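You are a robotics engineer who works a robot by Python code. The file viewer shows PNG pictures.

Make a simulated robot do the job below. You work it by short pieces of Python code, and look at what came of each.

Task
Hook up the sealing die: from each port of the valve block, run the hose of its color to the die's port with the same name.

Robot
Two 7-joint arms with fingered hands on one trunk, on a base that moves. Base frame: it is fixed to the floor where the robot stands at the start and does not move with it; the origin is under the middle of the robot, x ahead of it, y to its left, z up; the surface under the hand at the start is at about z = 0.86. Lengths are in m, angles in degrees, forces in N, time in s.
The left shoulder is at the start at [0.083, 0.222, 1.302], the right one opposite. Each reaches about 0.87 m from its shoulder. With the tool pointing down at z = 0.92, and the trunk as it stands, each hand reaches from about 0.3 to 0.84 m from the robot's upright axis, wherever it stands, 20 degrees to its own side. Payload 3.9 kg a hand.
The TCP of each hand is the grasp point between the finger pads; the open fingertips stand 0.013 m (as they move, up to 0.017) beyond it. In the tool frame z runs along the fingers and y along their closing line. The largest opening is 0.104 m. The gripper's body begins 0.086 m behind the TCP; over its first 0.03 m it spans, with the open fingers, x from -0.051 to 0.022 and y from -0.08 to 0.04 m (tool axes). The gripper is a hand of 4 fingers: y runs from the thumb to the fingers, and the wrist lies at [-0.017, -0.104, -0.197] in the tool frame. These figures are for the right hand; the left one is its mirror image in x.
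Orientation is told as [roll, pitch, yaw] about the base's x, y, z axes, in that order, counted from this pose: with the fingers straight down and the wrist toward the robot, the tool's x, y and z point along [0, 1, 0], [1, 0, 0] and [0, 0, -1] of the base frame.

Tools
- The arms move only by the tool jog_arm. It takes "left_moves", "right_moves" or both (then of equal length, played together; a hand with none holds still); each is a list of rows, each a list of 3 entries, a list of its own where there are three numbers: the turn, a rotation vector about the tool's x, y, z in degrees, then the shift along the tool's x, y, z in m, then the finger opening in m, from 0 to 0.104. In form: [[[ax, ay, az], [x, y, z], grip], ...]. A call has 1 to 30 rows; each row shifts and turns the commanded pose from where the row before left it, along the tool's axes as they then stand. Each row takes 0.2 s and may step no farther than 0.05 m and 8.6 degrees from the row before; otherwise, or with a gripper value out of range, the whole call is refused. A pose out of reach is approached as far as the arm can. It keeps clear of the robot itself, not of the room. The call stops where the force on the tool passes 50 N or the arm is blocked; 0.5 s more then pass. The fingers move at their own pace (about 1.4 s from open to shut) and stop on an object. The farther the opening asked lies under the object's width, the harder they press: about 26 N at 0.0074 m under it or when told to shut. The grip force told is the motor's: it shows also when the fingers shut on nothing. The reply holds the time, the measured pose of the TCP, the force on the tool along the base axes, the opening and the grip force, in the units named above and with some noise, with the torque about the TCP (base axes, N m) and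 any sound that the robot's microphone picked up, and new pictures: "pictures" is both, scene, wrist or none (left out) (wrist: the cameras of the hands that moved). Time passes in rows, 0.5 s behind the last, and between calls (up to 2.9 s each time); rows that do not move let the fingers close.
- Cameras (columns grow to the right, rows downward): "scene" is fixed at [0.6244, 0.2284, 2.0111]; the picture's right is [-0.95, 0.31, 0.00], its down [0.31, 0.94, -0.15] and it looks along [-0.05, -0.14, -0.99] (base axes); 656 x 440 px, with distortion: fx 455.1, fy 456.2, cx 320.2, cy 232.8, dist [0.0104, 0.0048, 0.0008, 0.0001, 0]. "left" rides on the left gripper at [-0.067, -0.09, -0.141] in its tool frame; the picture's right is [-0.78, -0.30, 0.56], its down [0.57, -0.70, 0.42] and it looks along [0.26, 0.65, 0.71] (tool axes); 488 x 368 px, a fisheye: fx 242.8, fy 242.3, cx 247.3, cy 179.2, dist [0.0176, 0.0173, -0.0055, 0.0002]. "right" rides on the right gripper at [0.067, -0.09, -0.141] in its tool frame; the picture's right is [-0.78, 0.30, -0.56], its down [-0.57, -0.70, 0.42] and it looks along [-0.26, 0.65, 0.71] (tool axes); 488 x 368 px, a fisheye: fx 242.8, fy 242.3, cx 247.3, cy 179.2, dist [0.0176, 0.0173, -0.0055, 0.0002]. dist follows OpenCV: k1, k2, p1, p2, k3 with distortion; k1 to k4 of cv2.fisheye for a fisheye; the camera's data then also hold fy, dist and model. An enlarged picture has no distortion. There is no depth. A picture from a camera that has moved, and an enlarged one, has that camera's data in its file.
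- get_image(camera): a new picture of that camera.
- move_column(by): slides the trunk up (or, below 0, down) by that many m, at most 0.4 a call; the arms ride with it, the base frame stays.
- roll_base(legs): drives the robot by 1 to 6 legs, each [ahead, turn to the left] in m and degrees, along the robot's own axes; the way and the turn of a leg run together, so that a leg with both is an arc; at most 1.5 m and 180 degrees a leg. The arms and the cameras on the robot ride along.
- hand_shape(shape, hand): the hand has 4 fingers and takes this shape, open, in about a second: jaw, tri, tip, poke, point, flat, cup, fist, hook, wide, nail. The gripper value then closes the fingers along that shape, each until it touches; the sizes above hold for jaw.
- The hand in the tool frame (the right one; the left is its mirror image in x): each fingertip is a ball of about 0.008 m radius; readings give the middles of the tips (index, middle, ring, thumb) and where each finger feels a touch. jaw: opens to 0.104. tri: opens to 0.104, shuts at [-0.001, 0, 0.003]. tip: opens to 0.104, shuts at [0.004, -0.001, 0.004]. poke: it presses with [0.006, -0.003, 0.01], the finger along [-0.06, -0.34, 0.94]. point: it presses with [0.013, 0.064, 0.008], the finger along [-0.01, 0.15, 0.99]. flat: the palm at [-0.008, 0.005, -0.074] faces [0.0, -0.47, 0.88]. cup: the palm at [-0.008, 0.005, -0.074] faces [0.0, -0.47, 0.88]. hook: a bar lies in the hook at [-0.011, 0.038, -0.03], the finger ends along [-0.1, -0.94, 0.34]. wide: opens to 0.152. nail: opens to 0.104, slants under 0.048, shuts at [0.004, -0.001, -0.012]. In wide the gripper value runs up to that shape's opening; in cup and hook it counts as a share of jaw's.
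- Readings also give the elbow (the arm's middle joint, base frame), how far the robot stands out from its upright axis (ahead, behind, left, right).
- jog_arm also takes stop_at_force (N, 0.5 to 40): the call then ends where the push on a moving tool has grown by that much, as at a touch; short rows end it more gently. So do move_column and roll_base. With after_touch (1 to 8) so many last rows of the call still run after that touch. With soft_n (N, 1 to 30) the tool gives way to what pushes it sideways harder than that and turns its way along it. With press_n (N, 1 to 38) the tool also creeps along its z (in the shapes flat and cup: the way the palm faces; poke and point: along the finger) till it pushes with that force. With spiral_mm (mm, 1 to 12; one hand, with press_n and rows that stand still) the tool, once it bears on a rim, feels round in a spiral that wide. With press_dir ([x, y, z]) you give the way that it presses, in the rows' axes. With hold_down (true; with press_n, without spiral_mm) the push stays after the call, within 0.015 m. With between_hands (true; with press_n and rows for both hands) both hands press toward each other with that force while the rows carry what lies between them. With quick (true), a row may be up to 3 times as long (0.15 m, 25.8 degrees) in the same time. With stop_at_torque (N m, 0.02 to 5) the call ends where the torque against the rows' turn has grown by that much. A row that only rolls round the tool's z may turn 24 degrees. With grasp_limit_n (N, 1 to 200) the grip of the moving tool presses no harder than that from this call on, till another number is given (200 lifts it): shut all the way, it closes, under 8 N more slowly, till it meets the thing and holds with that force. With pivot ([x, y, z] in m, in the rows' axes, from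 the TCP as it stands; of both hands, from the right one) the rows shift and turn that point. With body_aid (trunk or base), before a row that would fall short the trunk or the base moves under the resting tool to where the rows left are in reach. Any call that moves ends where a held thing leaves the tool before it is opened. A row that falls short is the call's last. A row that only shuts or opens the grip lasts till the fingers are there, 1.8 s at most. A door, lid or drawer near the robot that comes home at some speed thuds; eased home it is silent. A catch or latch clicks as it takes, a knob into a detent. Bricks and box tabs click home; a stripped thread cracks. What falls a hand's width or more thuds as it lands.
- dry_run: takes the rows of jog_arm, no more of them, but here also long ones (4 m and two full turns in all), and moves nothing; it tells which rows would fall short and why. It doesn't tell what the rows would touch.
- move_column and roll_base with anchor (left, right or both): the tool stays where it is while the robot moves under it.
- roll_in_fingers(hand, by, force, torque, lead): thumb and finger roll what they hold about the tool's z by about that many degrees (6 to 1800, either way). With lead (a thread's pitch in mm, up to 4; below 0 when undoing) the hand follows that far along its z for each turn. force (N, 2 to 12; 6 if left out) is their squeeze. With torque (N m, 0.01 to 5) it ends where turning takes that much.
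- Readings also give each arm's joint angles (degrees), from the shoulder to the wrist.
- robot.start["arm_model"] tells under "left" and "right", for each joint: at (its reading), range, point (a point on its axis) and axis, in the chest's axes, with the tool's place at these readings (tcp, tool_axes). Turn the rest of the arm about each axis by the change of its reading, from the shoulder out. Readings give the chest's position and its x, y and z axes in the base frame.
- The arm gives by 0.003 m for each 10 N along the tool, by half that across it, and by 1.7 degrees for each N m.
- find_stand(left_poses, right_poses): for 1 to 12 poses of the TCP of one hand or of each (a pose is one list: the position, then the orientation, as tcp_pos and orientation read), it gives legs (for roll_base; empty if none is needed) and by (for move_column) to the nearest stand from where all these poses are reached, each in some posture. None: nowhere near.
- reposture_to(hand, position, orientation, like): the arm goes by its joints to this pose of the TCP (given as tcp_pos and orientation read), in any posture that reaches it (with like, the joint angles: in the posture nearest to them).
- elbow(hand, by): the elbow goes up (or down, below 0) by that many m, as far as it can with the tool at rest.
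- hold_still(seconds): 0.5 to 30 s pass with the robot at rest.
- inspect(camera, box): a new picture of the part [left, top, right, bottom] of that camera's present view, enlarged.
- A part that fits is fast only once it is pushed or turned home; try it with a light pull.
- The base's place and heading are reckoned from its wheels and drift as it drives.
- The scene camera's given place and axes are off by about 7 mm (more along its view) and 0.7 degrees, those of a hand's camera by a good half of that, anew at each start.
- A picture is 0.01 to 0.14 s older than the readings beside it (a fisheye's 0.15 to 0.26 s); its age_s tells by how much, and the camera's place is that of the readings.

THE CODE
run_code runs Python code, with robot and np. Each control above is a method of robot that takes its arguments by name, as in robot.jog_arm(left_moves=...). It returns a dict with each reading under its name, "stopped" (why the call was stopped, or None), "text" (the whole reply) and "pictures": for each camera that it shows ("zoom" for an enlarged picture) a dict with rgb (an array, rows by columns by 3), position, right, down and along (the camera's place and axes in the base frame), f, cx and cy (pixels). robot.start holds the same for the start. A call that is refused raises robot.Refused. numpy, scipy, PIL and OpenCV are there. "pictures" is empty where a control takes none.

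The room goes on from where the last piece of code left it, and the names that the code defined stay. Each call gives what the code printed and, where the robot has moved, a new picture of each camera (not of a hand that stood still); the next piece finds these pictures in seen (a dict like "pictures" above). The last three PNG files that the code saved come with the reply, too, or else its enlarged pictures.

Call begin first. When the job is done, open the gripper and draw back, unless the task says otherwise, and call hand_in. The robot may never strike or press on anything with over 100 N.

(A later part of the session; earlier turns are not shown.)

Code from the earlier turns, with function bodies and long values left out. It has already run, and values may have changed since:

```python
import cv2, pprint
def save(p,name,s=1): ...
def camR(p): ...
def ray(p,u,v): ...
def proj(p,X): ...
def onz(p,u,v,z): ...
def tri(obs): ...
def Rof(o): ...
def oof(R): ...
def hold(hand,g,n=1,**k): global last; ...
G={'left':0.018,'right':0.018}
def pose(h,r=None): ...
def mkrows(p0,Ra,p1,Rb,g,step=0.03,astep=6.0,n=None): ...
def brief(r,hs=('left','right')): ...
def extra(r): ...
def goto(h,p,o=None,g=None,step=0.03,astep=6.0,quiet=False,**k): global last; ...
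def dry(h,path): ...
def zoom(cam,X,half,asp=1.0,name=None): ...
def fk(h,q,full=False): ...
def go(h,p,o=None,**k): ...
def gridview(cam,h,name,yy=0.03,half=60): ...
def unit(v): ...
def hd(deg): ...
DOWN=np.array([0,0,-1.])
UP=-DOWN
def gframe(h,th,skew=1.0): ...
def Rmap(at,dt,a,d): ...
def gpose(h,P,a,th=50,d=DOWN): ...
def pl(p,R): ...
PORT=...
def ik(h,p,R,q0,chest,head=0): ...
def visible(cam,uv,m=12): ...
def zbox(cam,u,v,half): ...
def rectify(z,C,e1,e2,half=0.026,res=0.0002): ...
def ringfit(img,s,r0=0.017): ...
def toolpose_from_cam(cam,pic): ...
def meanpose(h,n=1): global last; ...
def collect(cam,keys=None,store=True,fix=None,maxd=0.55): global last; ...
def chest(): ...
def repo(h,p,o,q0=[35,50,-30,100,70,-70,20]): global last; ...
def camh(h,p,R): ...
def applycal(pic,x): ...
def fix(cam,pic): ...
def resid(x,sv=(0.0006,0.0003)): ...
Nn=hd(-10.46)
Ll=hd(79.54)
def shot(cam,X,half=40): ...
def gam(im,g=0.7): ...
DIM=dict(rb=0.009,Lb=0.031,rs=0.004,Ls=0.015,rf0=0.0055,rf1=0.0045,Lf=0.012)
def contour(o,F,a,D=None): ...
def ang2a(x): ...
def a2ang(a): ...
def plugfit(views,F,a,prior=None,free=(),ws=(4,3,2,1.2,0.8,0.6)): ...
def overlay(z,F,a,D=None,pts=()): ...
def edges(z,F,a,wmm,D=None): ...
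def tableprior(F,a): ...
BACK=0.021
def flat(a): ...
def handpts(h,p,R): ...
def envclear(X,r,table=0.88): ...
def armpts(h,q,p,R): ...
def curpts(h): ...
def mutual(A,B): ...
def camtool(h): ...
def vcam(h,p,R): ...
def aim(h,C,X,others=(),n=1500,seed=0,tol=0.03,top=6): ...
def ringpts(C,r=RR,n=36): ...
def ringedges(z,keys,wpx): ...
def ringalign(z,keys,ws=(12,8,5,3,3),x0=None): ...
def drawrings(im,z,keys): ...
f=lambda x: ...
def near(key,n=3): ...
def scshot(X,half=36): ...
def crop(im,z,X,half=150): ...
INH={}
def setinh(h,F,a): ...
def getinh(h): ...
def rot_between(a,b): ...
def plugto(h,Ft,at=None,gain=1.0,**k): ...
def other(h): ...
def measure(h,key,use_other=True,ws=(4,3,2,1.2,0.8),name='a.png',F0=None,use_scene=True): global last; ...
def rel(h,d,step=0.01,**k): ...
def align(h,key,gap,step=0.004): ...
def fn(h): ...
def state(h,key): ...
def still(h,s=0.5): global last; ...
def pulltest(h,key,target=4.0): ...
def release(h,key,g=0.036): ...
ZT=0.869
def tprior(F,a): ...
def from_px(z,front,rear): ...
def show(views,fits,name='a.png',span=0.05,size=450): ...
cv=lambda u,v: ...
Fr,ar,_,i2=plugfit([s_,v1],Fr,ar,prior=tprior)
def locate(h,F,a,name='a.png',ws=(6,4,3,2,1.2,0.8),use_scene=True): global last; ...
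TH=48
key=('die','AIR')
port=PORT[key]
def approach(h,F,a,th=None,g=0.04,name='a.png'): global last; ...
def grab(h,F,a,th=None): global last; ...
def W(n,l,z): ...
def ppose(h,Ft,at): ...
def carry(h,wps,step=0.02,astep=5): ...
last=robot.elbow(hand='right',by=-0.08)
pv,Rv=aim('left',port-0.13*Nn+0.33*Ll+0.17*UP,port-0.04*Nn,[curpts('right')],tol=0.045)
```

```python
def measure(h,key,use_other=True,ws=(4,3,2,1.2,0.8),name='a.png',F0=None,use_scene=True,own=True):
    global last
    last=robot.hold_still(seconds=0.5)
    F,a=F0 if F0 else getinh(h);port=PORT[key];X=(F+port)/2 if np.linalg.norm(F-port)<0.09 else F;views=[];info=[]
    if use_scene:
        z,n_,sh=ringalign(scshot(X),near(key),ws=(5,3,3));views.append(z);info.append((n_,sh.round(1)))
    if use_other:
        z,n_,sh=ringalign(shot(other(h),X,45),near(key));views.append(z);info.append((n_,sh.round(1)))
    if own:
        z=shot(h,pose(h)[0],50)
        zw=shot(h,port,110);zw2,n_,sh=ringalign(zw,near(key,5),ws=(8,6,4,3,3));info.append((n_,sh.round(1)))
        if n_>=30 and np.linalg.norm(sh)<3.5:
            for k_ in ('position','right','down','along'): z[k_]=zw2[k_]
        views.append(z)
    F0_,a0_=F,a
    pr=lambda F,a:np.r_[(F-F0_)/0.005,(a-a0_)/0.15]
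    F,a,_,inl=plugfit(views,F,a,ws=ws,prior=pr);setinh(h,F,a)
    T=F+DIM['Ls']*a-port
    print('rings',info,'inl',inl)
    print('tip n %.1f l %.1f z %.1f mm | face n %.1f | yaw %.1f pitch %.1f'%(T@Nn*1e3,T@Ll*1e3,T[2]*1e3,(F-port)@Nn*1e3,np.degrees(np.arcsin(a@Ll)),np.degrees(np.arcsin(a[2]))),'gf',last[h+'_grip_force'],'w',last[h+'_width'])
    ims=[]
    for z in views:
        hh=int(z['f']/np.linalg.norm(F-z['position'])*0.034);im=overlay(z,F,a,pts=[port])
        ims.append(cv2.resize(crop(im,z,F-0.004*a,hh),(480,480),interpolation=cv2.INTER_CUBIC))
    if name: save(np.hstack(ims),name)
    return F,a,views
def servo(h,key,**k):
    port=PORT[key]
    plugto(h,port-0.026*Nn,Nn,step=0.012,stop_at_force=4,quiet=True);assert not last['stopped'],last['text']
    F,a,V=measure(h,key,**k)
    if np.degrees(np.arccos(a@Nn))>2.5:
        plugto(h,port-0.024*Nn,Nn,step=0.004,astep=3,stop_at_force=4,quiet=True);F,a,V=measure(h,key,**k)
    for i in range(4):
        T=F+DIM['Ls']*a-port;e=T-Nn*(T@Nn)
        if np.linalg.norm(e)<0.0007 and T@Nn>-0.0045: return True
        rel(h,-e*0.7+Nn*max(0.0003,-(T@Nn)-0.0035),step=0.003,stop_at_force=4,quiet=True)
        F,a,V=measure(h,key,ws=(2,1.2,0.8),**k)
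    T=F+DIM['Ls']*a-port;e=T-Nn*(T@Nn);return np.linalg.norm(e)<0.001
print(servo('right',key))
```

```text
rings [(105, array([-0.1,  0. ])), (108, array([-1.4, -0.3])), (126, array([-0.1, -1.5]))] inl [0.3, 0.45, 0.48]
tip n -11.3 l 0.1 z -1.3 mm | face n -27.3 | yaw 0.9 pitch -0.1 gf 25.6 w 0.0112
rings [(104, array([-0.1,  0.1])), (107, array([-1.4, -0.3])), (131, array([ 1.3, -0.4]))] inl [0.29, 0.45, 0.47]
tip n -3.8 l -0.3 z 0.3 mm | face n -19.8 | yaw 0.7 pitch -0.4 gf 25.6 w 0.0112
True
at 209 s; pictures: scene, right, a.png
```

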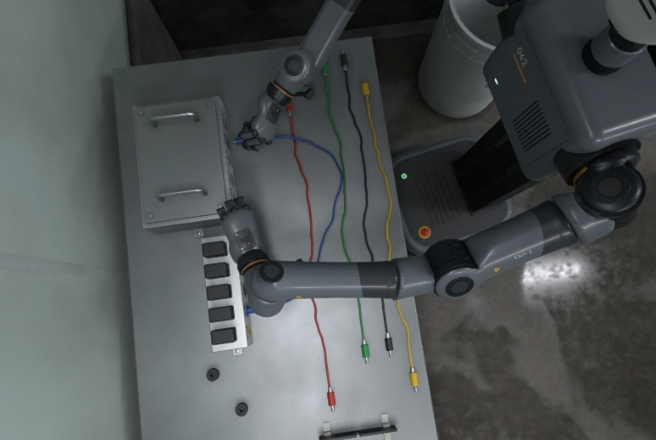

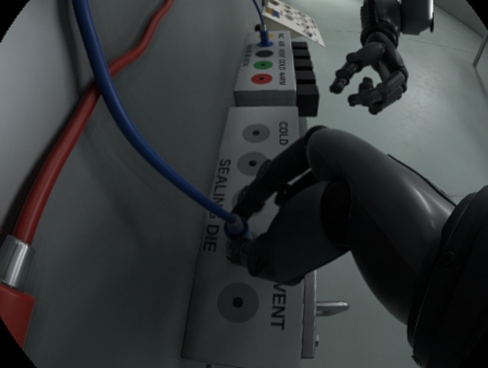

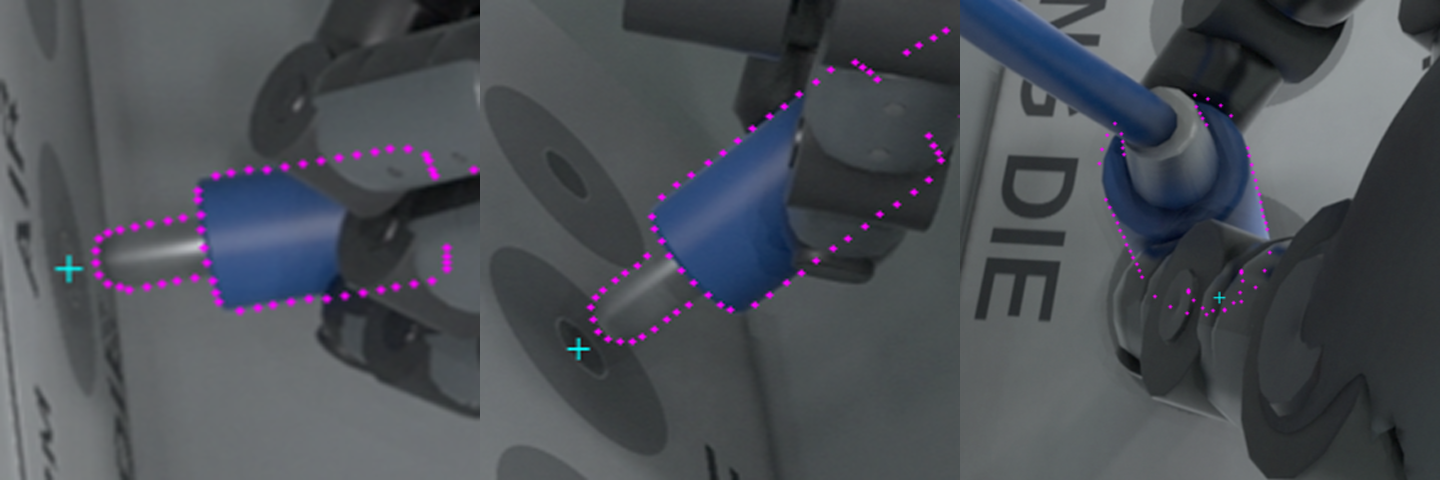

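```python
def heard(): return [e for e in extra(last) if 'heard' in e]
def facen(h,key): return (getinh(h)[0]-PORT[key])@Nn
def insert(h,key):
    rel(h,(-0.0075-facen(h,key))*Nn,step=0.001,stop_at_force=5,quiet=True);state(h,key)
    if facen(h,key)<-0.013: print('blocked at the rim');return False
    for i in range(10):
        rel(h,0.002*Nn,step=0.001,stop_at_force=10,quiet=True);state(h,key)
        if any('snap' in e or 'click' in e for e in heard()): return True
        if fn(h)[0]<-21 or facen(h,key)>0.005: break
    return False
def pulltest(h,key,target=4.0):
    rel(h,-0.003*Nn,step=0.001,quiet=True);log=[]
    for i in range(10):
        rel(h,-0.001*Nn,step=0.001,quiet=True);f=still(h)
        log.append((float(f[0]),round(facen(h,key)*1e3,1)))
        if heard(): print(heard())
        if f[0]>target: print('pull',log);return True
    print('pull',log);return False
ok=insert('right',key);print(ok)
if ok:
    print(still('right'));ok=pulltest('right',key);print(ok)
F,a,V=measure('right',key,ws=(2,1.2,0.8))
```

```text
face n -9.6 l -0.9 z -0.3 F(n,l,z) [-4.   0.2  0.1] gf 25.9 w 0.0113 ['right_touch: [[0.0063, 0.008, 0.0037], -, -, [0.0013, -0.0087, 0.0031]]']
face n -8.7 l -0.8 z 0.5 F(n,l,z) [-2.4  0.7 -0.5] gf 26.0 w 0.0113 ['right_touch: [[0.0065, 0.0079, 0.0043], -, -, [0.0019, -0.0094, 0.0033]]']
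face n -6.1 l -0.7 z 0.3 F(n,l,z) [-4.3  1.2 -0.7] gf 25.7 w 0.0113 ['right_touch: [[0.0073, 0.0076, 0.0047], -, -, [0.0021, -0.0083, 0.0032]]']
face n -6.2 l -1.3 z 1.0 F(n,l,z) [-6.8  0.7 -1.4] gf 26.1 w 0.0113 ['right_touch: [[0.0065, 0.0076, 0.0041], -, -, [0.0013, -0.009, 0.0028]]']
face n -5.8 l -0.1 z 0.9 F(n,l,z) [-9.1  1.1 -0.6] gf 25.9 w 0.0113 ['right_touch: [[0.007, 0.0078, 0.0044], -, -, [0.0017, -0.0091, 0.0035]]']
face n -5.0 l -0.4 z 0.6 F(n,l,z) [-10.5   0.4  -0.8] gf 25.7 w 0.0122 ['right_touch: [[0.0073, 0.0075, 0.0024], -, -, [0.0016, -0.0093, 0.0024]]']
face n -2.8 l 0.9 z -0.0 F(n,l,z) [-14.2   0.1   0. ] gf 25.9 w 0.0123 ['right_touch: [[0.0071, 0.0077, 0.0027], -, -, [0.0022, -0.0087, 0.0029]]']
face n -0.3 l 1.5 z 0.0 F(n,l,z) [-10.3  -0.5  -0.4] gf 26.2 w 0.0123 ['right_touch: [[0.0062, 0.0076, 0.0027], -, -, [-0.0001, -0.0089, 0.0033]]', 'heard: snap']
True
[-9.6 -0.9 -0.3]
pull [(-4.9, np.float64(-0.6)), (-3.0, np.float64(-0.6)), (-1.6, np.float64(-0.9)), (1.0, np.float64(-1.1)), (2.7, np.float64(-1.0)), (3.1, np.float64(-1.0)), (5.2, np.float64(-1.1))]
True
rings [(103, array([-0.1,  0. ])), (99, array([-1.2, -0.3])), (141, array([0.3, 0.9]))] inl [0.27, 0.5, 0.52]
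tip n 15.8 l 0.4 z 0.1 mm | face n -0.2 | yaw 1.6 pitch -0.3 gf 25.9 w 0.012
at 225 s; pictures: scene, right, a.png
```

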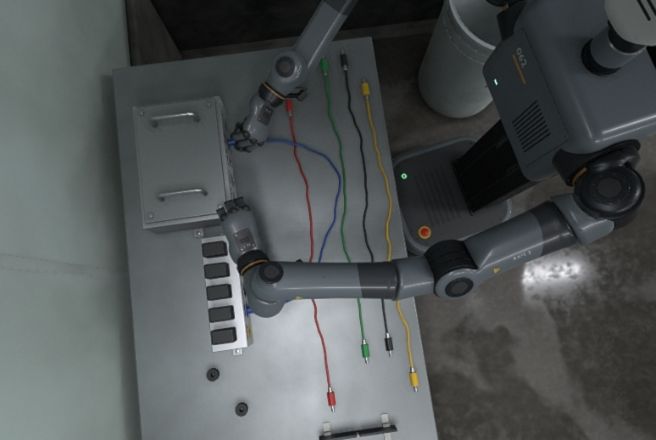

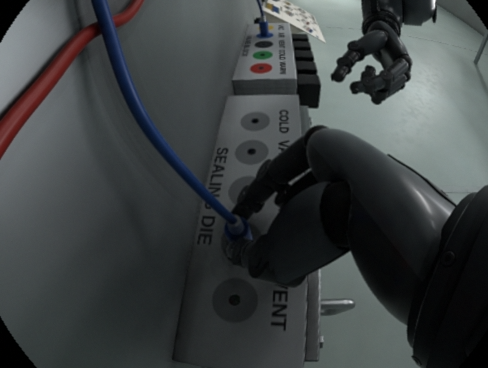

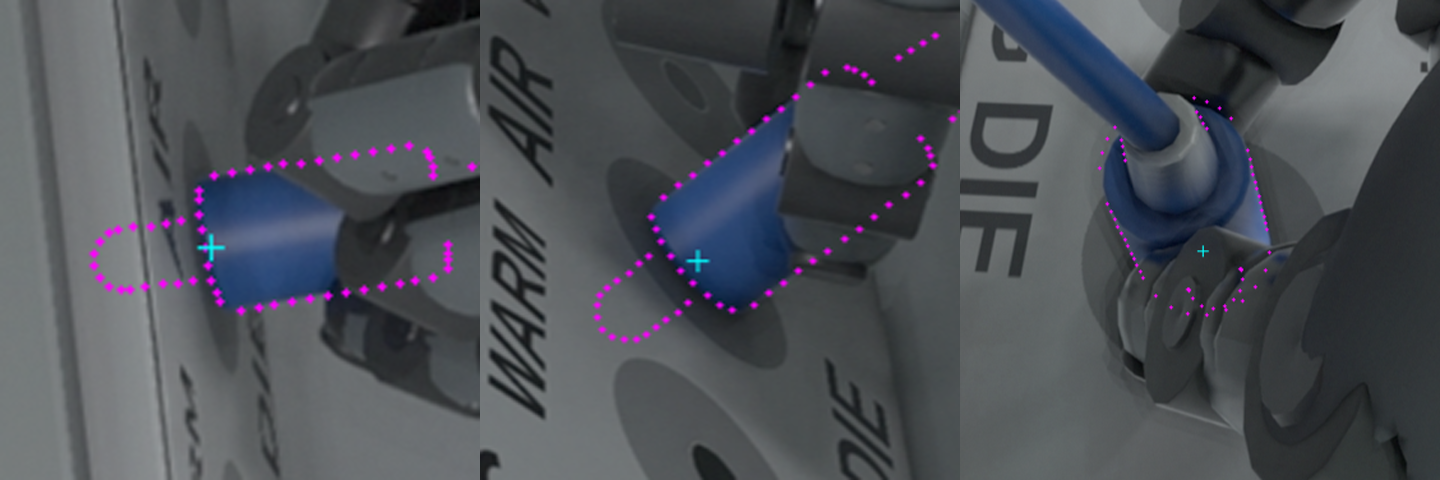

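```python
release('right',key)
go('left',[0.66,0.2,1.06],[15,-20,-60])
go('left',[0.62,0.42,1.0],[15,-10,0])
go('right',[0.56,-0.33,1.0],[-20,-10,0])
pic=robot.get_image(camera='scene')['pictures']['scene']
z=robot.inspect(camera='scene',box=[120,40,440,430])['pictures']['zoom'];save(z,'a.png',1.5)
```

```text
before release [-3.6  1.4 -0.4]
open 0.0384 [-0.5  0.3  0. ] []
None []
left [0.6587 0.2011 1.0586] [14.7, -20.2, -59.8] F [0.4, -0.3, -0.2] w 0.0168 gf 0.1 q [33.4, 59.5, -21.2, 105.9, 81.7, -50.5, -28.5]
["left joints allow a turn about the tool's z of: [160.0, -160.0]"]
left [0.62   0.4209 1.0018] [14.8, -10.2, 0.0] F [0.1, -0.1, 1.0] w 0.0168 gf 0.0 q [14.3, 64.9, -15.1, 109.4, 31.1, -63.0, 31.2]
["left joints allow a turn about the tool's z of: [200.0, -180.0]"]
right [ 0.561  -0.3299  0.9996] [-20.1, -9.8, -0.2] F [0.0, 0.3, 0.8] w 0.0384 gf 0.0 q [48.6, 92.3, -69.3, 129.8, 24.8, -62.8, 71.2]
["right joints allow a turn about the tool's z of: [100.0, -230.0]"]
at 242 s; pictures: scene, right, left, a.png
```

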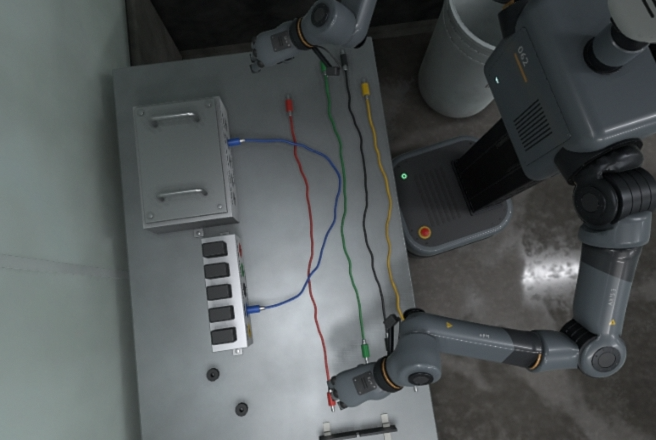

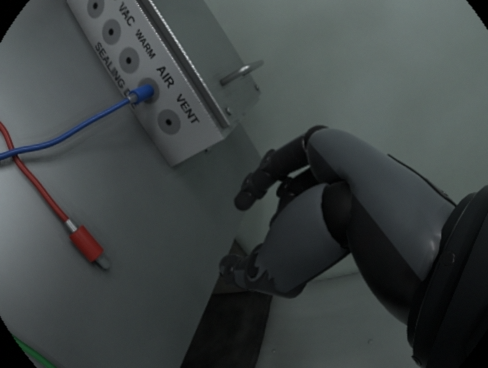

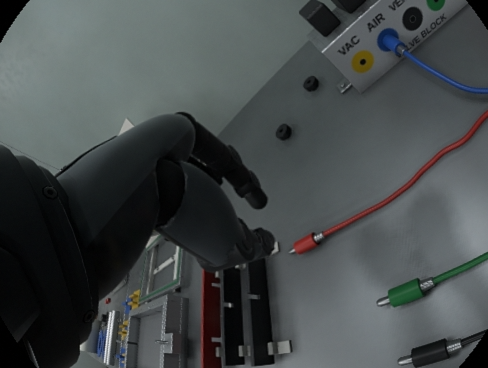

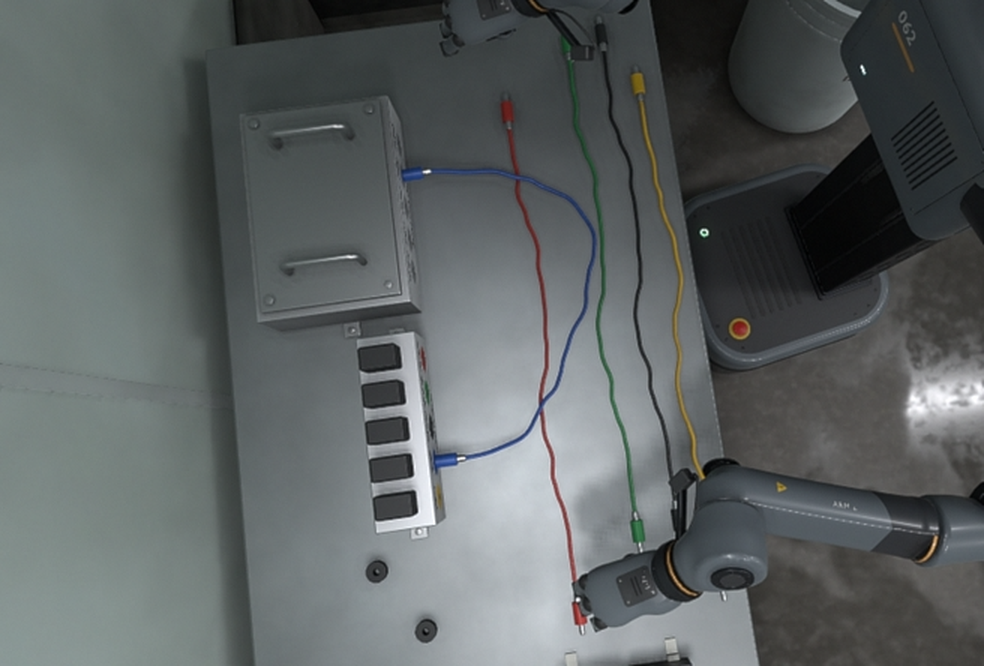

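```python
FL,aL=locate('left',np.array([0.6685,0.477,ZT]),hd(79.5),name='b.png')
FL,aL=approach('left',FL,aL)
```

```text
plug [0.6674 0.4761 0.8699] [79.9  0.2] [0.53, 0.5]
elbow [0.2018, 0.444, 1.0759] q [25.8, 56.5, -37.0, 91.9, -4.9, -66.0, 32.5]
refit [0.6673 0.478  0.871 ] [-0.0507  1.9048  1.0712] [79.7  0.3] [0.71] elbow [0.1987, 0.4349, 1.0617]
at 247 s; pictures: scene, left, b.png, a.png
```

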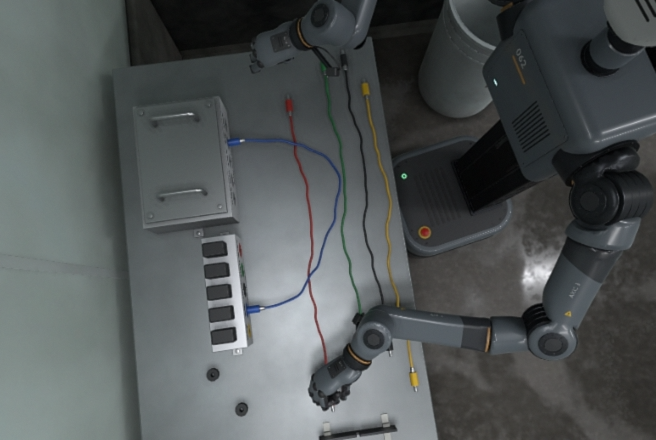

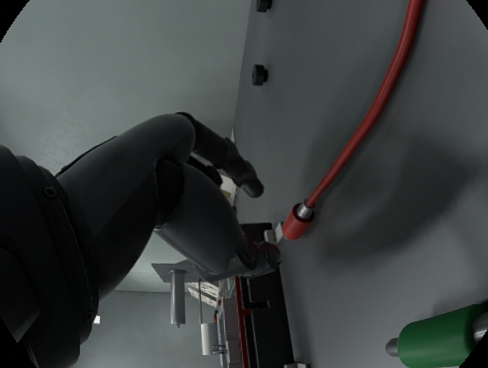

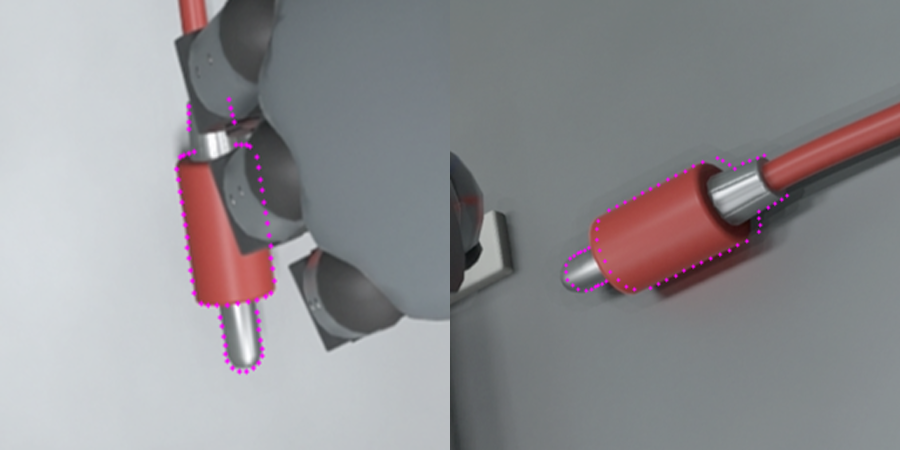

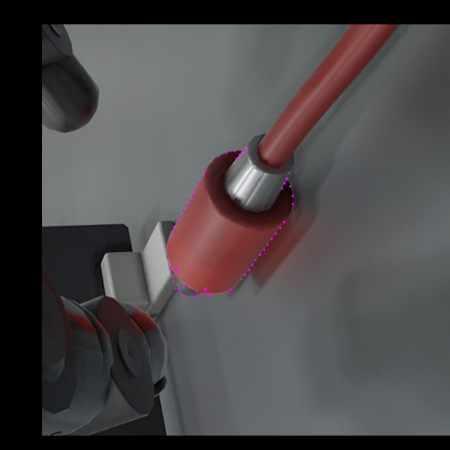

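```python
ROLL=3.0
def gpose(h,P,a,th=50,d=None):
    a=unit(a)
    if d is None:
        t=np.cross(a,UP) if h=='right' else np.cross(UP,a);d=DOWN*np.cos(np.radians(ROLL))+t*np.sin(np.radians(ROLL))
    at,dt,M=gframe(h,th);R=Rmap(at,dt,a,d);return np.array(P)-R@M,R
def inhand(h,name=None):
    global last
    last=robot.hold_still(seconds=0.5)
    v=shot(h,pose(h)[0],50);F,a=getinh(h)
    F2,a2,_,inl=plugfit([v],F,a,prior=lambda F_,a_:np.r_[(F_-F)/0.002,(a_-a)/0.08],ws=(3,2,1.2,0.8))
    setinh(h,F2,a2);at,dt,M=gframe(h,TH);d=INH[h][0]-M
    print(h,'inhand shift',((F2-F)*1e3).round(1),np.degrees(a2ang(a2)).round(1),inl,'face ahead %.1f below %.1f'%(d@at*1e3,d@dt*1e3),'gf',last[h+'_grip_force'])
    if name: show([v],[(F2,a2)],name,span=0.035)
    return v
grab('left',FL,aL);v=inhand('left','c.png')
FR,aR=locate('right',Fr,flat(ar),name='b.png')
p,R=gpose('right',FR-BACK*aR,aR,TH)
print(dry('right',[(p+0.08*UP,R),(p,R)]))
```

```text
touch at [ 0.4199 -1.2377 -1.3755] tips above axis [np.float64(-1.8), np.float64(-1.5)] ['left_touch: [[-0.0143, 0.0282, 0.0129], -, -, -]'] [-0.2, 0.0, 0.5]
closed 0.0185 11.7 ['left_touch: [[-0.0074, 0.0073, 0.0046], -, -, [-0.0017, -0.0108, 0.0025]]']
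lifted 0.0187 12.2 [0.7, -0.4, -0.2] ['left_touch: [[-0.0066, 0.0061, 0.0029], -, -, [-0.002, -0.011, 0.0024]]'] None
left inhand shift [ 0.3 -2.4 -0.9] [80.2  1.6] [0.58] face ahead 19.8 below -0.4 gf 12.0
plug [ 0.53  -0.282  0.868] [-102.     0.2] [0.65, 0.71]
every row is in reach
right fingertips at the last pose, as now bent (base frame): [[0.561, -0.267, 0.866], [0.536, -0.234, 0.911], [0.528, -0.238, 0.929], [0.509, -0.255, 0.867]]
at 255 s; pictures: scene, left, c.png, b.png
```

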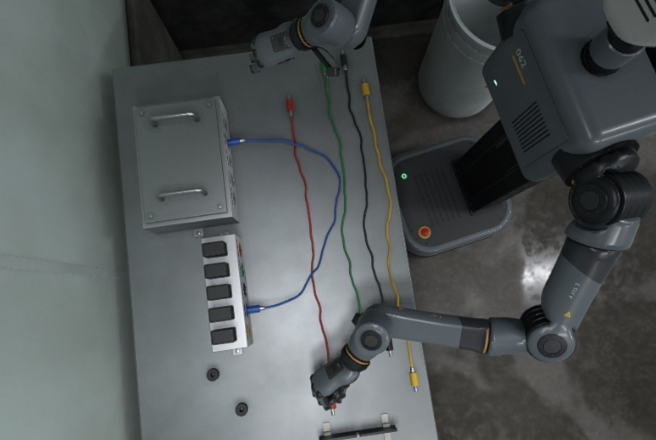

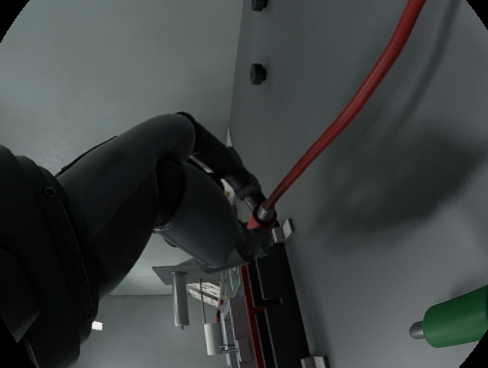

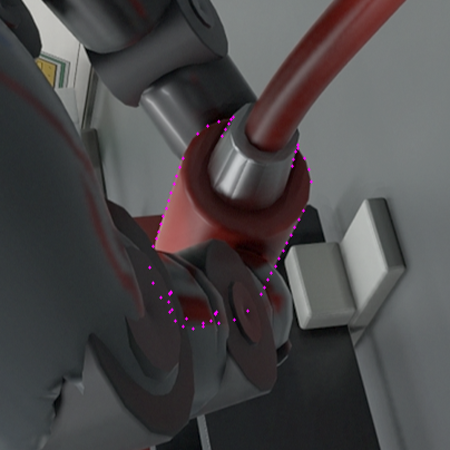

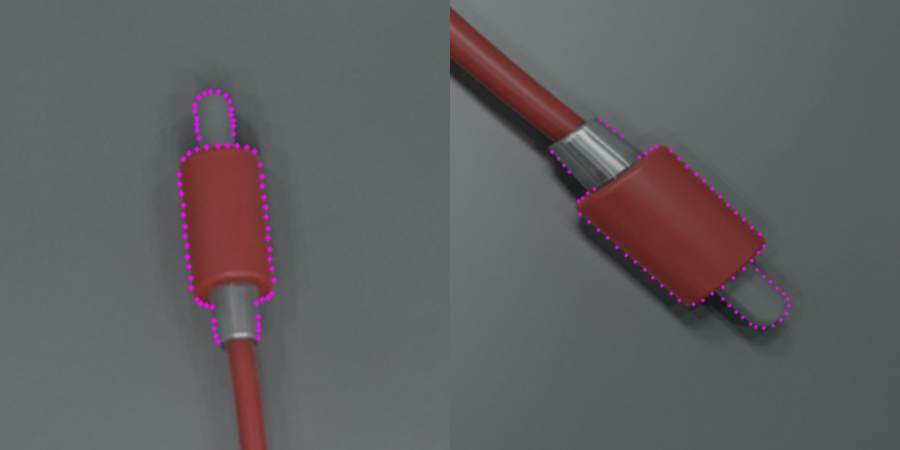

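```python
print(last['right_elbow'])
last=robot.elbow(hand='right',by=-0.12);brief(last,['right']);print(last['right_elbow'])
FR,aR=approach('right',FR,aR,name='b.png')
```

```text
[0.1681, -0.4982, 1.2518]
right [ 0.5607 -0.3282  0.9999] [-19.9, -9.7, 0.0] F [0.1, 0.2, 0.1] w 0.0389 gf 0.1 q [16.6, 72.7, -29.0, 127.7, 21.4, -74.7, 50.8]
[0.1514, -0.4912, 1.1314]
elbow [0.2271, -0.329, 0.9886] q [26.2, 27.9, -43.0, 102.6, -26.1, -115.1, 35.6]
refit [ 0.5308 -0.2842  0.8683] [ 0.7857 -2.2052  0.2572] [-101.5   -0.1] [0.73] elbow [0.1971, -0.3067, 0.9696]
at 261 s; pictures: scene, right, b.png
```

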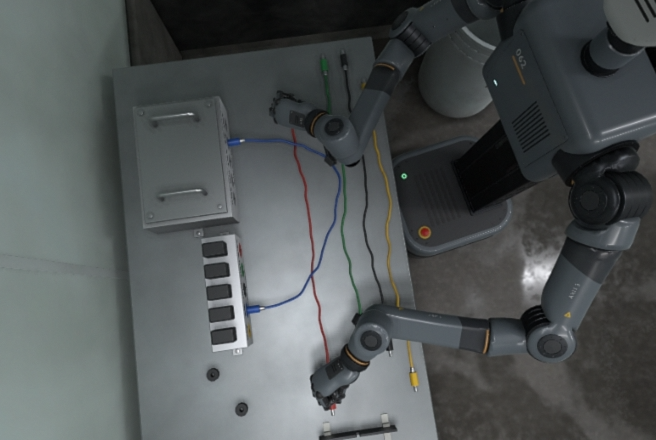

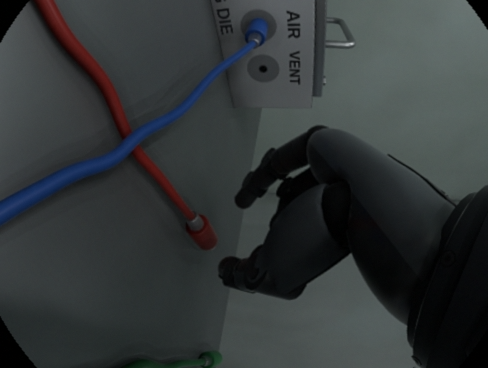

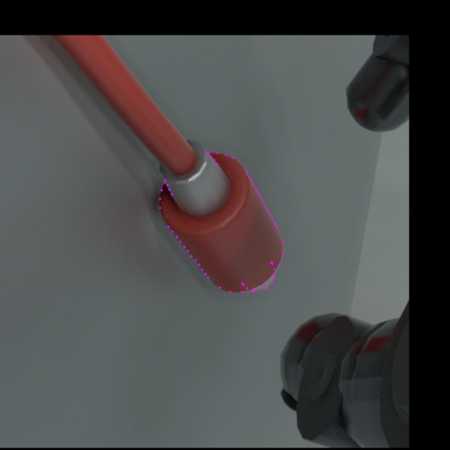

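```python
grab('right',FR-0.0015*aR,aR);print(last['right_elbow'],last['right_joint angles']);v=inhand('right','c.png')
def rows2(tl,tr,step=0.02,astep=5,start=None):
    st=start or {h:pose(h) for h in ('left','right')};T={'left':tl,'right':tr}
    n=max(len(mkrows(*st[h],*T[h],0,step,astep)) for h in T)
    return {h+'_moves':mkrows(*st[h],*T[h],G[h],n=n) for h in T}
def dry2(path):
    st={h:pose(h) for h in ('left','right')};rows={'left_moves':[],'right_moves':[]}
    for tl,tr in path:
        r=rows2(tl,tr,step=9,astep=900,start=st)
        for k in rows: rows[k]+=r[k]
        st={'left':tl,'right':tr}
    return robot.dry_run(**rows)['text']
def go2(tl,tr,step=0.02,astep=5,**k):
    global last
    r=rows2(tl,tr,step,astep);n=len(r['left_moves'])
    for i in range(0,n,30):
        last=robot.jog_arm(**{a:b[i:i+30] for a,b in r.items()},**k)
        if last['stopped']: break
    for h in ('left','right'): print(h,np.array(last[h+'_tcp_pos']),'w',last[h+'_width'],'gf',last[h+'_grip_force'],fn(h),'q',np.round(last[h+'_joint angles']),'elb',np.round(last[h+'_elbow'],2))
    e=[e for e in extra(last) if 'heard' in e or 'reach' in e]
    if e or last['stopped']: print(last['stopped'],e)
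def nlz(X): return np.round([X@Nn,X@Ll,X[2]],4)
def rear(h): F,a=getinh(h);return F-0.0425*a
print(nlz(rear('left')),nlz(rear('right')),np.linalg.norm(rear('left')-rear('right')))
def rp(h,n,l,z,head): a=hd(head);return ppose(h,W(n,l,z)+0.0425*a,a)
lL=rear('left')@Ll;lR=rear('right')@Ll
path=[(rp('left',0.565,lL,0.95,65),rp('right',0.565,lR,0.95,-75)),(rp('left',0.48,lL,0.98,55),rp('right',0.48,lR,0.98,-70)),(rp('left',0.42,lL,0.99,55),rp('right',0.42,lR,0.99,-70))]
print(dry2(path))
```

```text
touch at [0.1579 0.8522 1.2947] tips above axis [np.float64(0.4), np.float64(0.8)] ['left_touch: [[-0.0066, 0.007, 0.0037], -, -, [-0.0021, -0.0104, 0.0036]]', 'right_touch: [-, -, -, [0.0033, -0.033, 0.0132]]'] [-0.3, 0.6, 1.1]
closed 0.0152 26.0 ['left_touch: [[-0.0073, 0.0065, 0.0034], -, -, [-0.0015, -0.0098, 0.0028]]', 'right_touch: [[0.0066, 0.008, 0.0045], -, -, [-0.0015, -0.0085, 0.0015]]']
lifted 0.0146 25.9 [-0.4, 0.2, -0.6] ['left_touch: [[-0.0071, 0.0064, 0.0045], -, -, [-0.0023, -0.0105, 0.0032]]', 'right_touch: [[0.0069, 0.0082, 0.0027], -, -, [0.0002, -0.0081, 0.0021]]'] None
[0.198, -0.3046, 0.9677] [19.9, 21.2, -38.3, 97.6, -34.9, -107.1, 33.6]
right inhand shift [ 0.2 -1.8  1.1] [-103.3    2.4] [0.65] face ahead 23.4 below 0.0 gf 26.1
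[0.5688 0.5474 0.91  ] [ 0.5765 -0.1418  0.9075] 0.6892550720280285
right hand would fall short: row 3 (row 3: the arm would meet the robot's body; short by 0.008 m and 0.0 degrees; the last pose is in reach with the trunk moved by 0.05 m; with body_aid the robot looks for a place from which the rows are in reach)
left fingertips at the last pose, as now bent (base frame): [[0.536, 0.471, 0.988], [0.503, 0.454, 1.041], [0.503, 0.463, 1.059], [0.513, 0.489, 0.991]]
right fingertips at the last pose, as now bent (base frame): [[0.405, -0.227, 0.99], [0.377, -0.204, 1.044], [0.375, -0.213, 1.062], [0.381, -0.238, 0.993]]
at 268 s; pictures: scene, right, c.png
```

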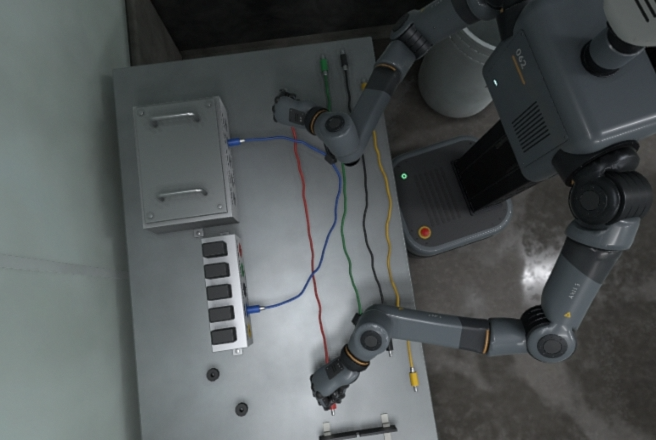

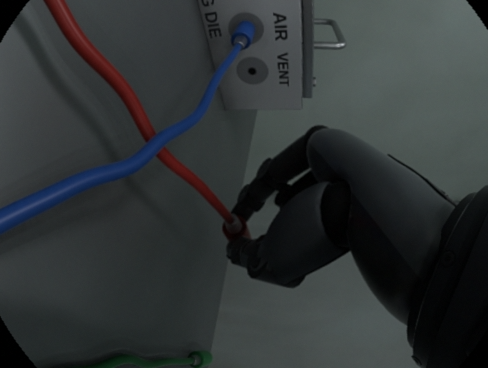

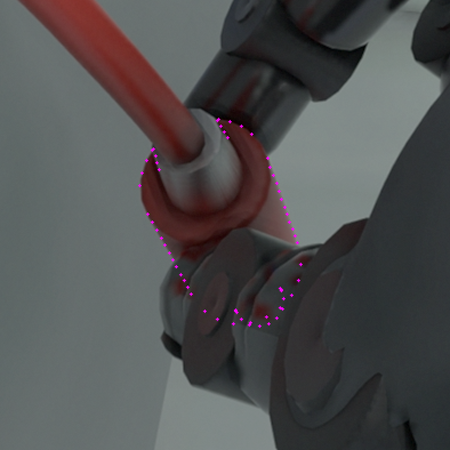

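```python
last=robot.move_column(by=0.06);brief(last)
path=[(rp('left',0.50,lL,0.97,55),rp('right',0.50,lR,0.97,-70)),(rp('left',0.43,lL,0.97,55),rp('right',0.43,lR,0.97,-70))]
t=dry2(path);print(t)
if t.startswith('every'):
    for tl,tr in path: go2(tl,tr,step=0.012,astep=4)
```

```text
left [0.6637 0.4565 0.9741] [47.9, -7.4, -3.3] F [0.1, -0.2, 0.2] w 0.0151 gf 11.8 q [25.6, 54.4, -39.4, 87.3, -5.6, -63.1, 32.8]
right [ 0.5366 -0.2611  0.9745] [-47.7, -7.4, -18.5] F [0.2, 0.9, -0.2] w 0.0147 gf 26.1 q [19.9, 21.1, -38.4, 97.6, -35.0, -107.1, 33.7]
every row is in reach
left fingertips at the last pose, as now bent (base frame): [[0.543, 0.471, 0.969], [0.511, 0.453, 1.023], [0.511, 0.462, 1.041], [0.521, 0.488, 0.972]]
right fingertips at the last pose, as now bent (base frame): [[0.415, -0.23, 0.97], [0.386, -0.208, 1.024], [0.384, -0.217, 1.042], [0.39, -0.242, 0.973]]
left [0.6021 0.4667 0.9781] w 0.0135 gf 11.9 [ 0.1 -0.4  0.3] q [  3.  75. -30. 104.  -3. -33.  31.] elb [0.1  0.5  1.19]
right [ 0.4711 -0.2492  0.978 ] w 0.0148 gf 26.2 [-0.9  1.2 -0.9] q [ -1.  41. -42. 129. -31. -84.  26.] elb [ 0.09 -0.4   1.05]
left [0.5354 0.4781 0.975 ] w 0.0134 gf 11.7 [-0.2 -0.2 -0.7] q [-18.  80. -16. 112. -12. -31.  41.] elb [0.05 0.51 1.22]
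right [ 0.4017 -0.2364  0.9761] w 0.0148 gf 25.9 [ 0.4  0.8 -0.4] q [-11.  43. -47. 137. -41. -87.  28.] elb [ 0.04 -0.4   1.05]
at 275 s; pictures: scene, right, left
```

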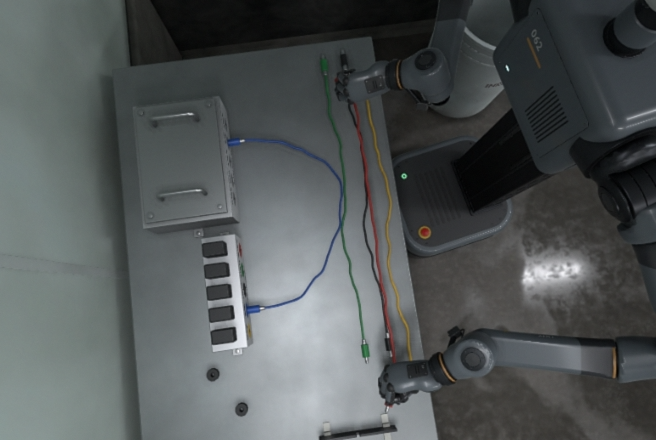

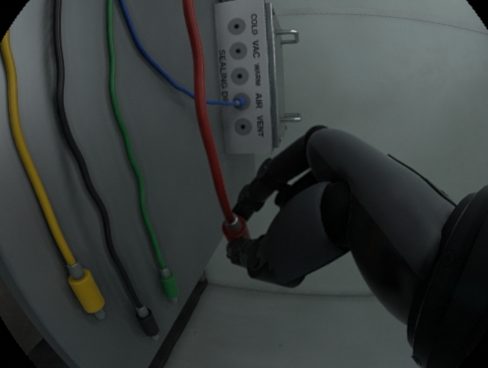

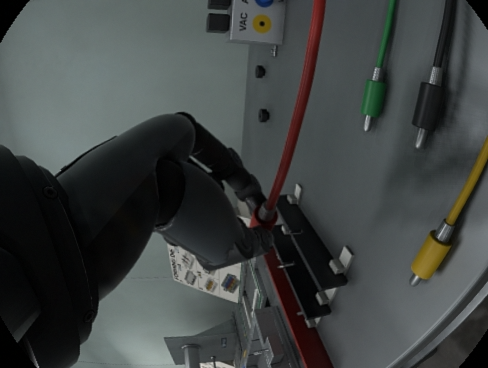

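```python
HN=-10.46
kL,kR=('blk','WARM'),('die','WARM');pL,pR=PORT[kL],PORT[kR]
path=[(rp('left',0.57,0.50,0.96,25),rp('right',0.57,-0.15,0.96,-40)),
      (rp('left',0.60,0.41,0.935,HN),rp('right',0.60,-0.13,0.935,HN)),
      (rp('left',0.62,pL@Ll,0.93,HN),rp('right',0.62,pR@Ll,0.93,HN))]
t=dry2(path);print(t)
if t.startswith('every'):
    for tl,tr in path: go2(tl,tr,step=0.015,astep=4)
```

```text
every row is in reach
left fingertips at the last pose, as now bent (base frame): [[0.664, 0.066, 0.928], [0.634, 0.088, 0.981], [0.643, 0.092, 1.0], [0.671, 0.093, 0.931]]
right fingertips at the last pose, as now bent (base frame): [[0.624, -0.131, 0.93], [0.59, -0.143, 0.983], [0.597, -0.149, 1.001], [0.622, -0.157, 0.933]]
left [0.6717 0.3976 0.9649] w 0.0136 gf 11.5 [ 0.6 -0.5  0.3] q [ 28.  77. -56.  88.   4.   0.  21.] elb [0.17 0.49 1.22]
right [ 0.5478 -0.2654  0.9656] w 0.0148 gf 26.1 [ 0.4  0.7 -0.6] q [  0.  61. -35. 124.  -9. -45.  17.] elb [ 0.1  -0.47  1.12]
left [0.6866 0.2915 0.9386] w 0.0136 gf 11.6 [ 0.1 -0.2  0.4] q [ 47.  66. -77.  66.  -3.  38.  17.] elb [0.25 0.45 1.21]
right [ 0.5852 -0.2395  0.9412] w 0.0147 gf 26.1 [0.2 0.3 0.3] q [ 15.  73. -49. 111.   7.  -8.   3.] elb [ 0.14 -0.49  1.18]
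left [0.6672 0.0772 0.9334] w 0.0136 gf 11.3 [0.1 0.9 0.4] q [ 53.  54. -81.  84. -10.   8.  26.] elb [0.29 0.4  1.19]
right [ 0.6226 -0.1453  0.9356] w 0.0143 gf 26.2 [-0.1 -0.5 -0.2] q [ 28.  59. -58. 106.   8. -21.   1.] elb [ 0.21 -0.45  1.14]
at 284 s; pictures: scene, right, left
```

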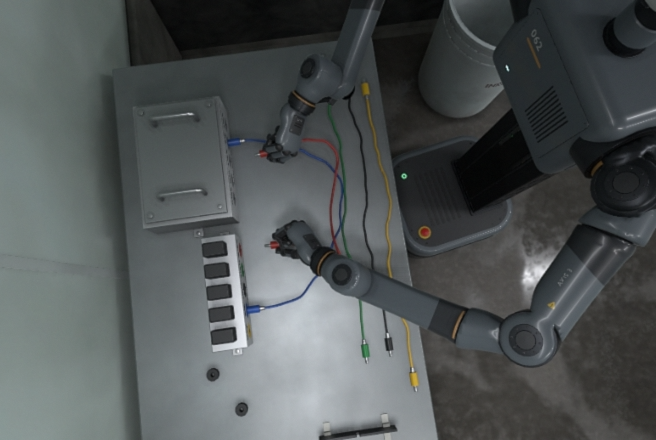

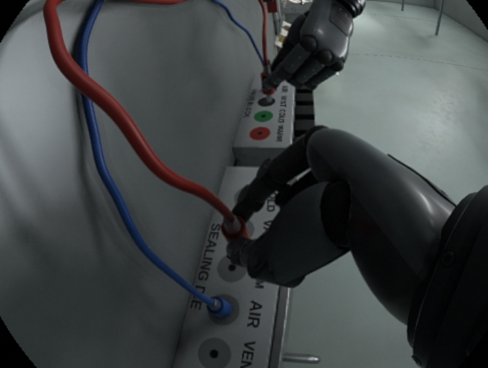

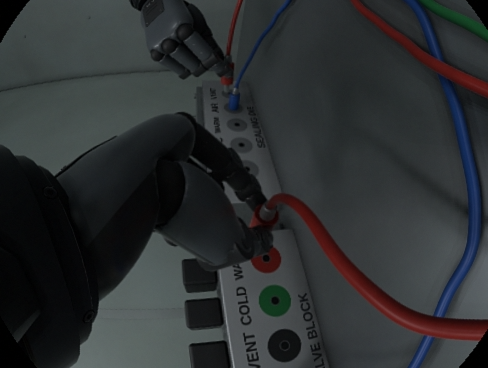

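```python
plugto('left',pL-0.045*Nn,Nn,step=0.01,stop_at_force=4)
F,a,V=measure('left',kL,ws=(5,4,3,2,1.2,0.8))
```

```text
left [0.6997 0.071  0.909 ] [45.9, -6.9, -93.5] F [0.8, 0.6, -0.5] w 0.0137 gf 11.6 q [53.7, 45.9, -81.7, 70.9, -8.2, 12.4, 23.5]
['left_touch: [[-0.0072, 0.0071, 0.0045], -, -, [-0.0034, -0.0101, 0.0034]]', 'right_touch: [[0.007, 0.0076, 0.0031], -, -, [0.0019, -0.008, 0.003]]', "left joints allow a turn about the tool's z of: [260.0, -70.0]"]
rings [(81, array([-0.5, -0.2])), (90, array([ 0.9, -0.5])), (88, array([-0.3, -2.6]))] inl [0.48, 0.48, 0.61]
tip n -28.5 l 0.7 z -3.1 mm | face n -44.5 | yaw -3.7 pitch -2.4 gf 11.5 w 0.0137
at 287 s; pictures: scene, left, a.png
```

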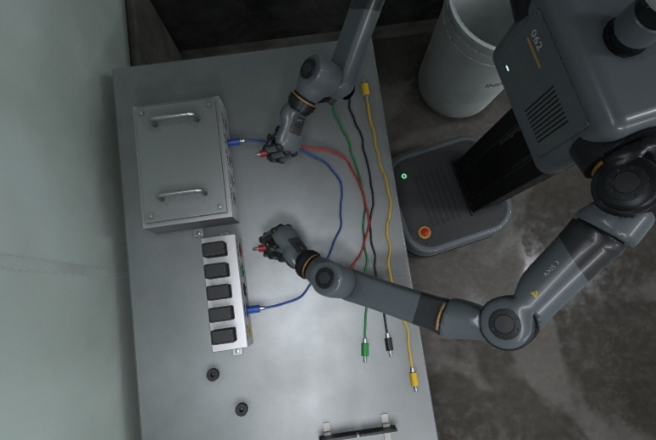

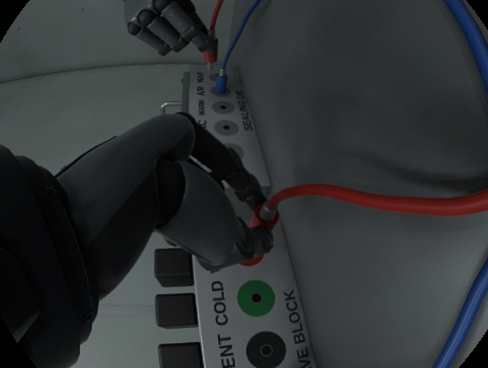

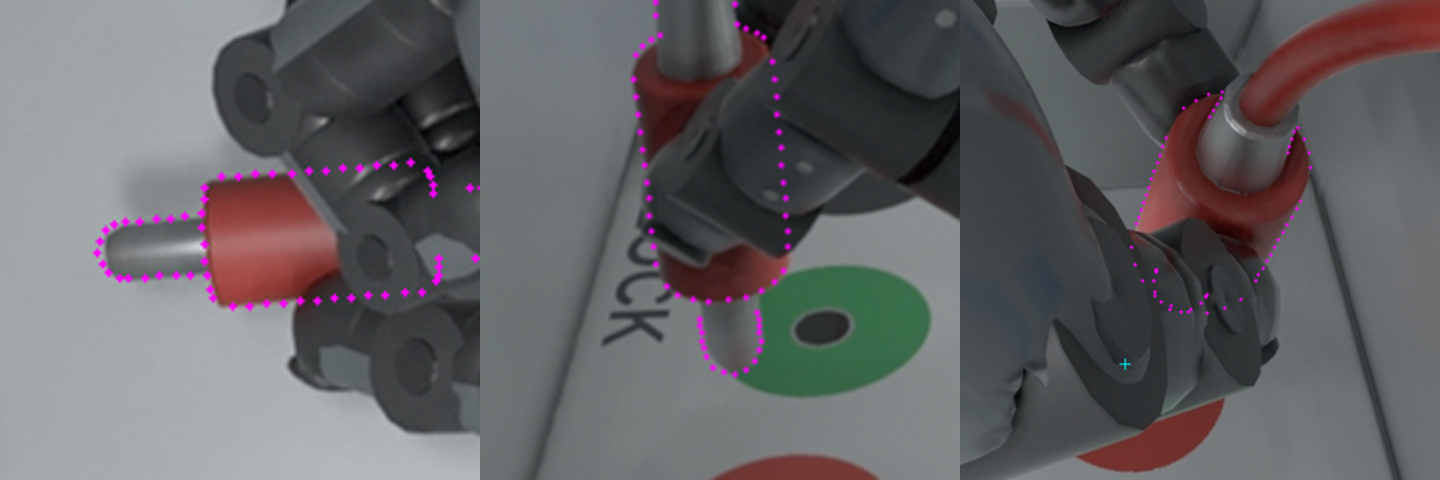

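```python
def plugin(h,key,**k):
    ok=servo(h,key,**k);print('centred',ok)
    if not ok: return False
    ok=insert(h,key);print('snapped',ok)
    if ok:
        print(still(h));ok=pulltest(h,key);print('holds',ok)
    measure(h,key,ws=(2,1.2,0.8),name='b.png',**k)
    return ok
def state(h,key):
    F,a=getinh(h);d=F-PORT[key]
    print('face n %.1f l %.1f z %.1f'%(d@Nn*1e3,d@Ll*1e3,d[2]*1e3),'F',fn(h),'gf',last[h+'_grip_force'],heard(),'STOP' if last['stopped'] else '',[e for e in extra(last) if e.startswith(h+'_touch') and ', -, -, ' not in e])
ok=plugin('left',kL)
```

```text
rings [(80, array([-0.4, -0.2])), (64, array([ 1. , -0.2])), (85, array([-0.5, -1.2]))] inl [0.48, 0.5, 0.62]
tip n -9.9 l -0.0 z 1.5 mm | face n -25.9 | yaw 0.4 pitch 0.3 gf 12.2 w 0.0137
rings [(80, array([-0.5, -0.2])), (62, array([ 0.8, -0.5])), (82, array([-0.3, -1.5]))] inl [0.42, 0.44, 0.62]
tip n -4.0 l 0.5 z 0.1 mm | face n -20.0 | yaw 0.4 pitch 0.7 gf 11.9 w 0.0137
centred True
face n -9.1 l -0.7 z -0.1 F [-3.6  1.  -0.6] gf 25.7 []  []
face n -6.3 l -0.3 z 0.2 F [-2.3 -0.   0.7] gf 26.0 []  []
face n -6.8 l -0.8 z -0.3 F [-3.9  0.8  0.8] gf 25.9 []  []
face n -4.5 l -0.3 z -0.6 F [-7.   1.4  0.9] gf 25.8 []  []
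face n -4.8 l -0.6 z 0.8 F [-9.1  0.3  0.1] gf 26.0 []  []
face n -3.2 l -0.4 z 0.9 F [-11.6   0.1   1. ] gf 25.9 []  []
face n -1.7 l -2.4 z 1.2 F [-13.3   1.5   0.3] gf 25.5 []  []
face n 0.1 l -0.5 z -0.1 F [-9.2  1.3  0.8] gf 25.5 ['heard: snap']  []
snapped True
[-10.8   1.3   1. ]
pull [(-4.3, np.float64(-0.2)), (-1.5, np.float64(1.6)), (1.1, np.float64(0.9)), (2.6, np.float64(0.4)), (4.4, np.float64(0.9))]
holds True
rings [(81, array([-0.4, -0.2])), (73, array([-0.6,  0.6])), (78, array([-2.3,  0.2]))] inl [0.47, 0.47, 0.58]
tip n 17.4 l 0.3 z 0.3 mm | face n 1.4 | yaw 0.1 pitch 1.5 gf 26.4 w 0.0113
at 305 s; pictures: scene, left, a.png, b.png
```

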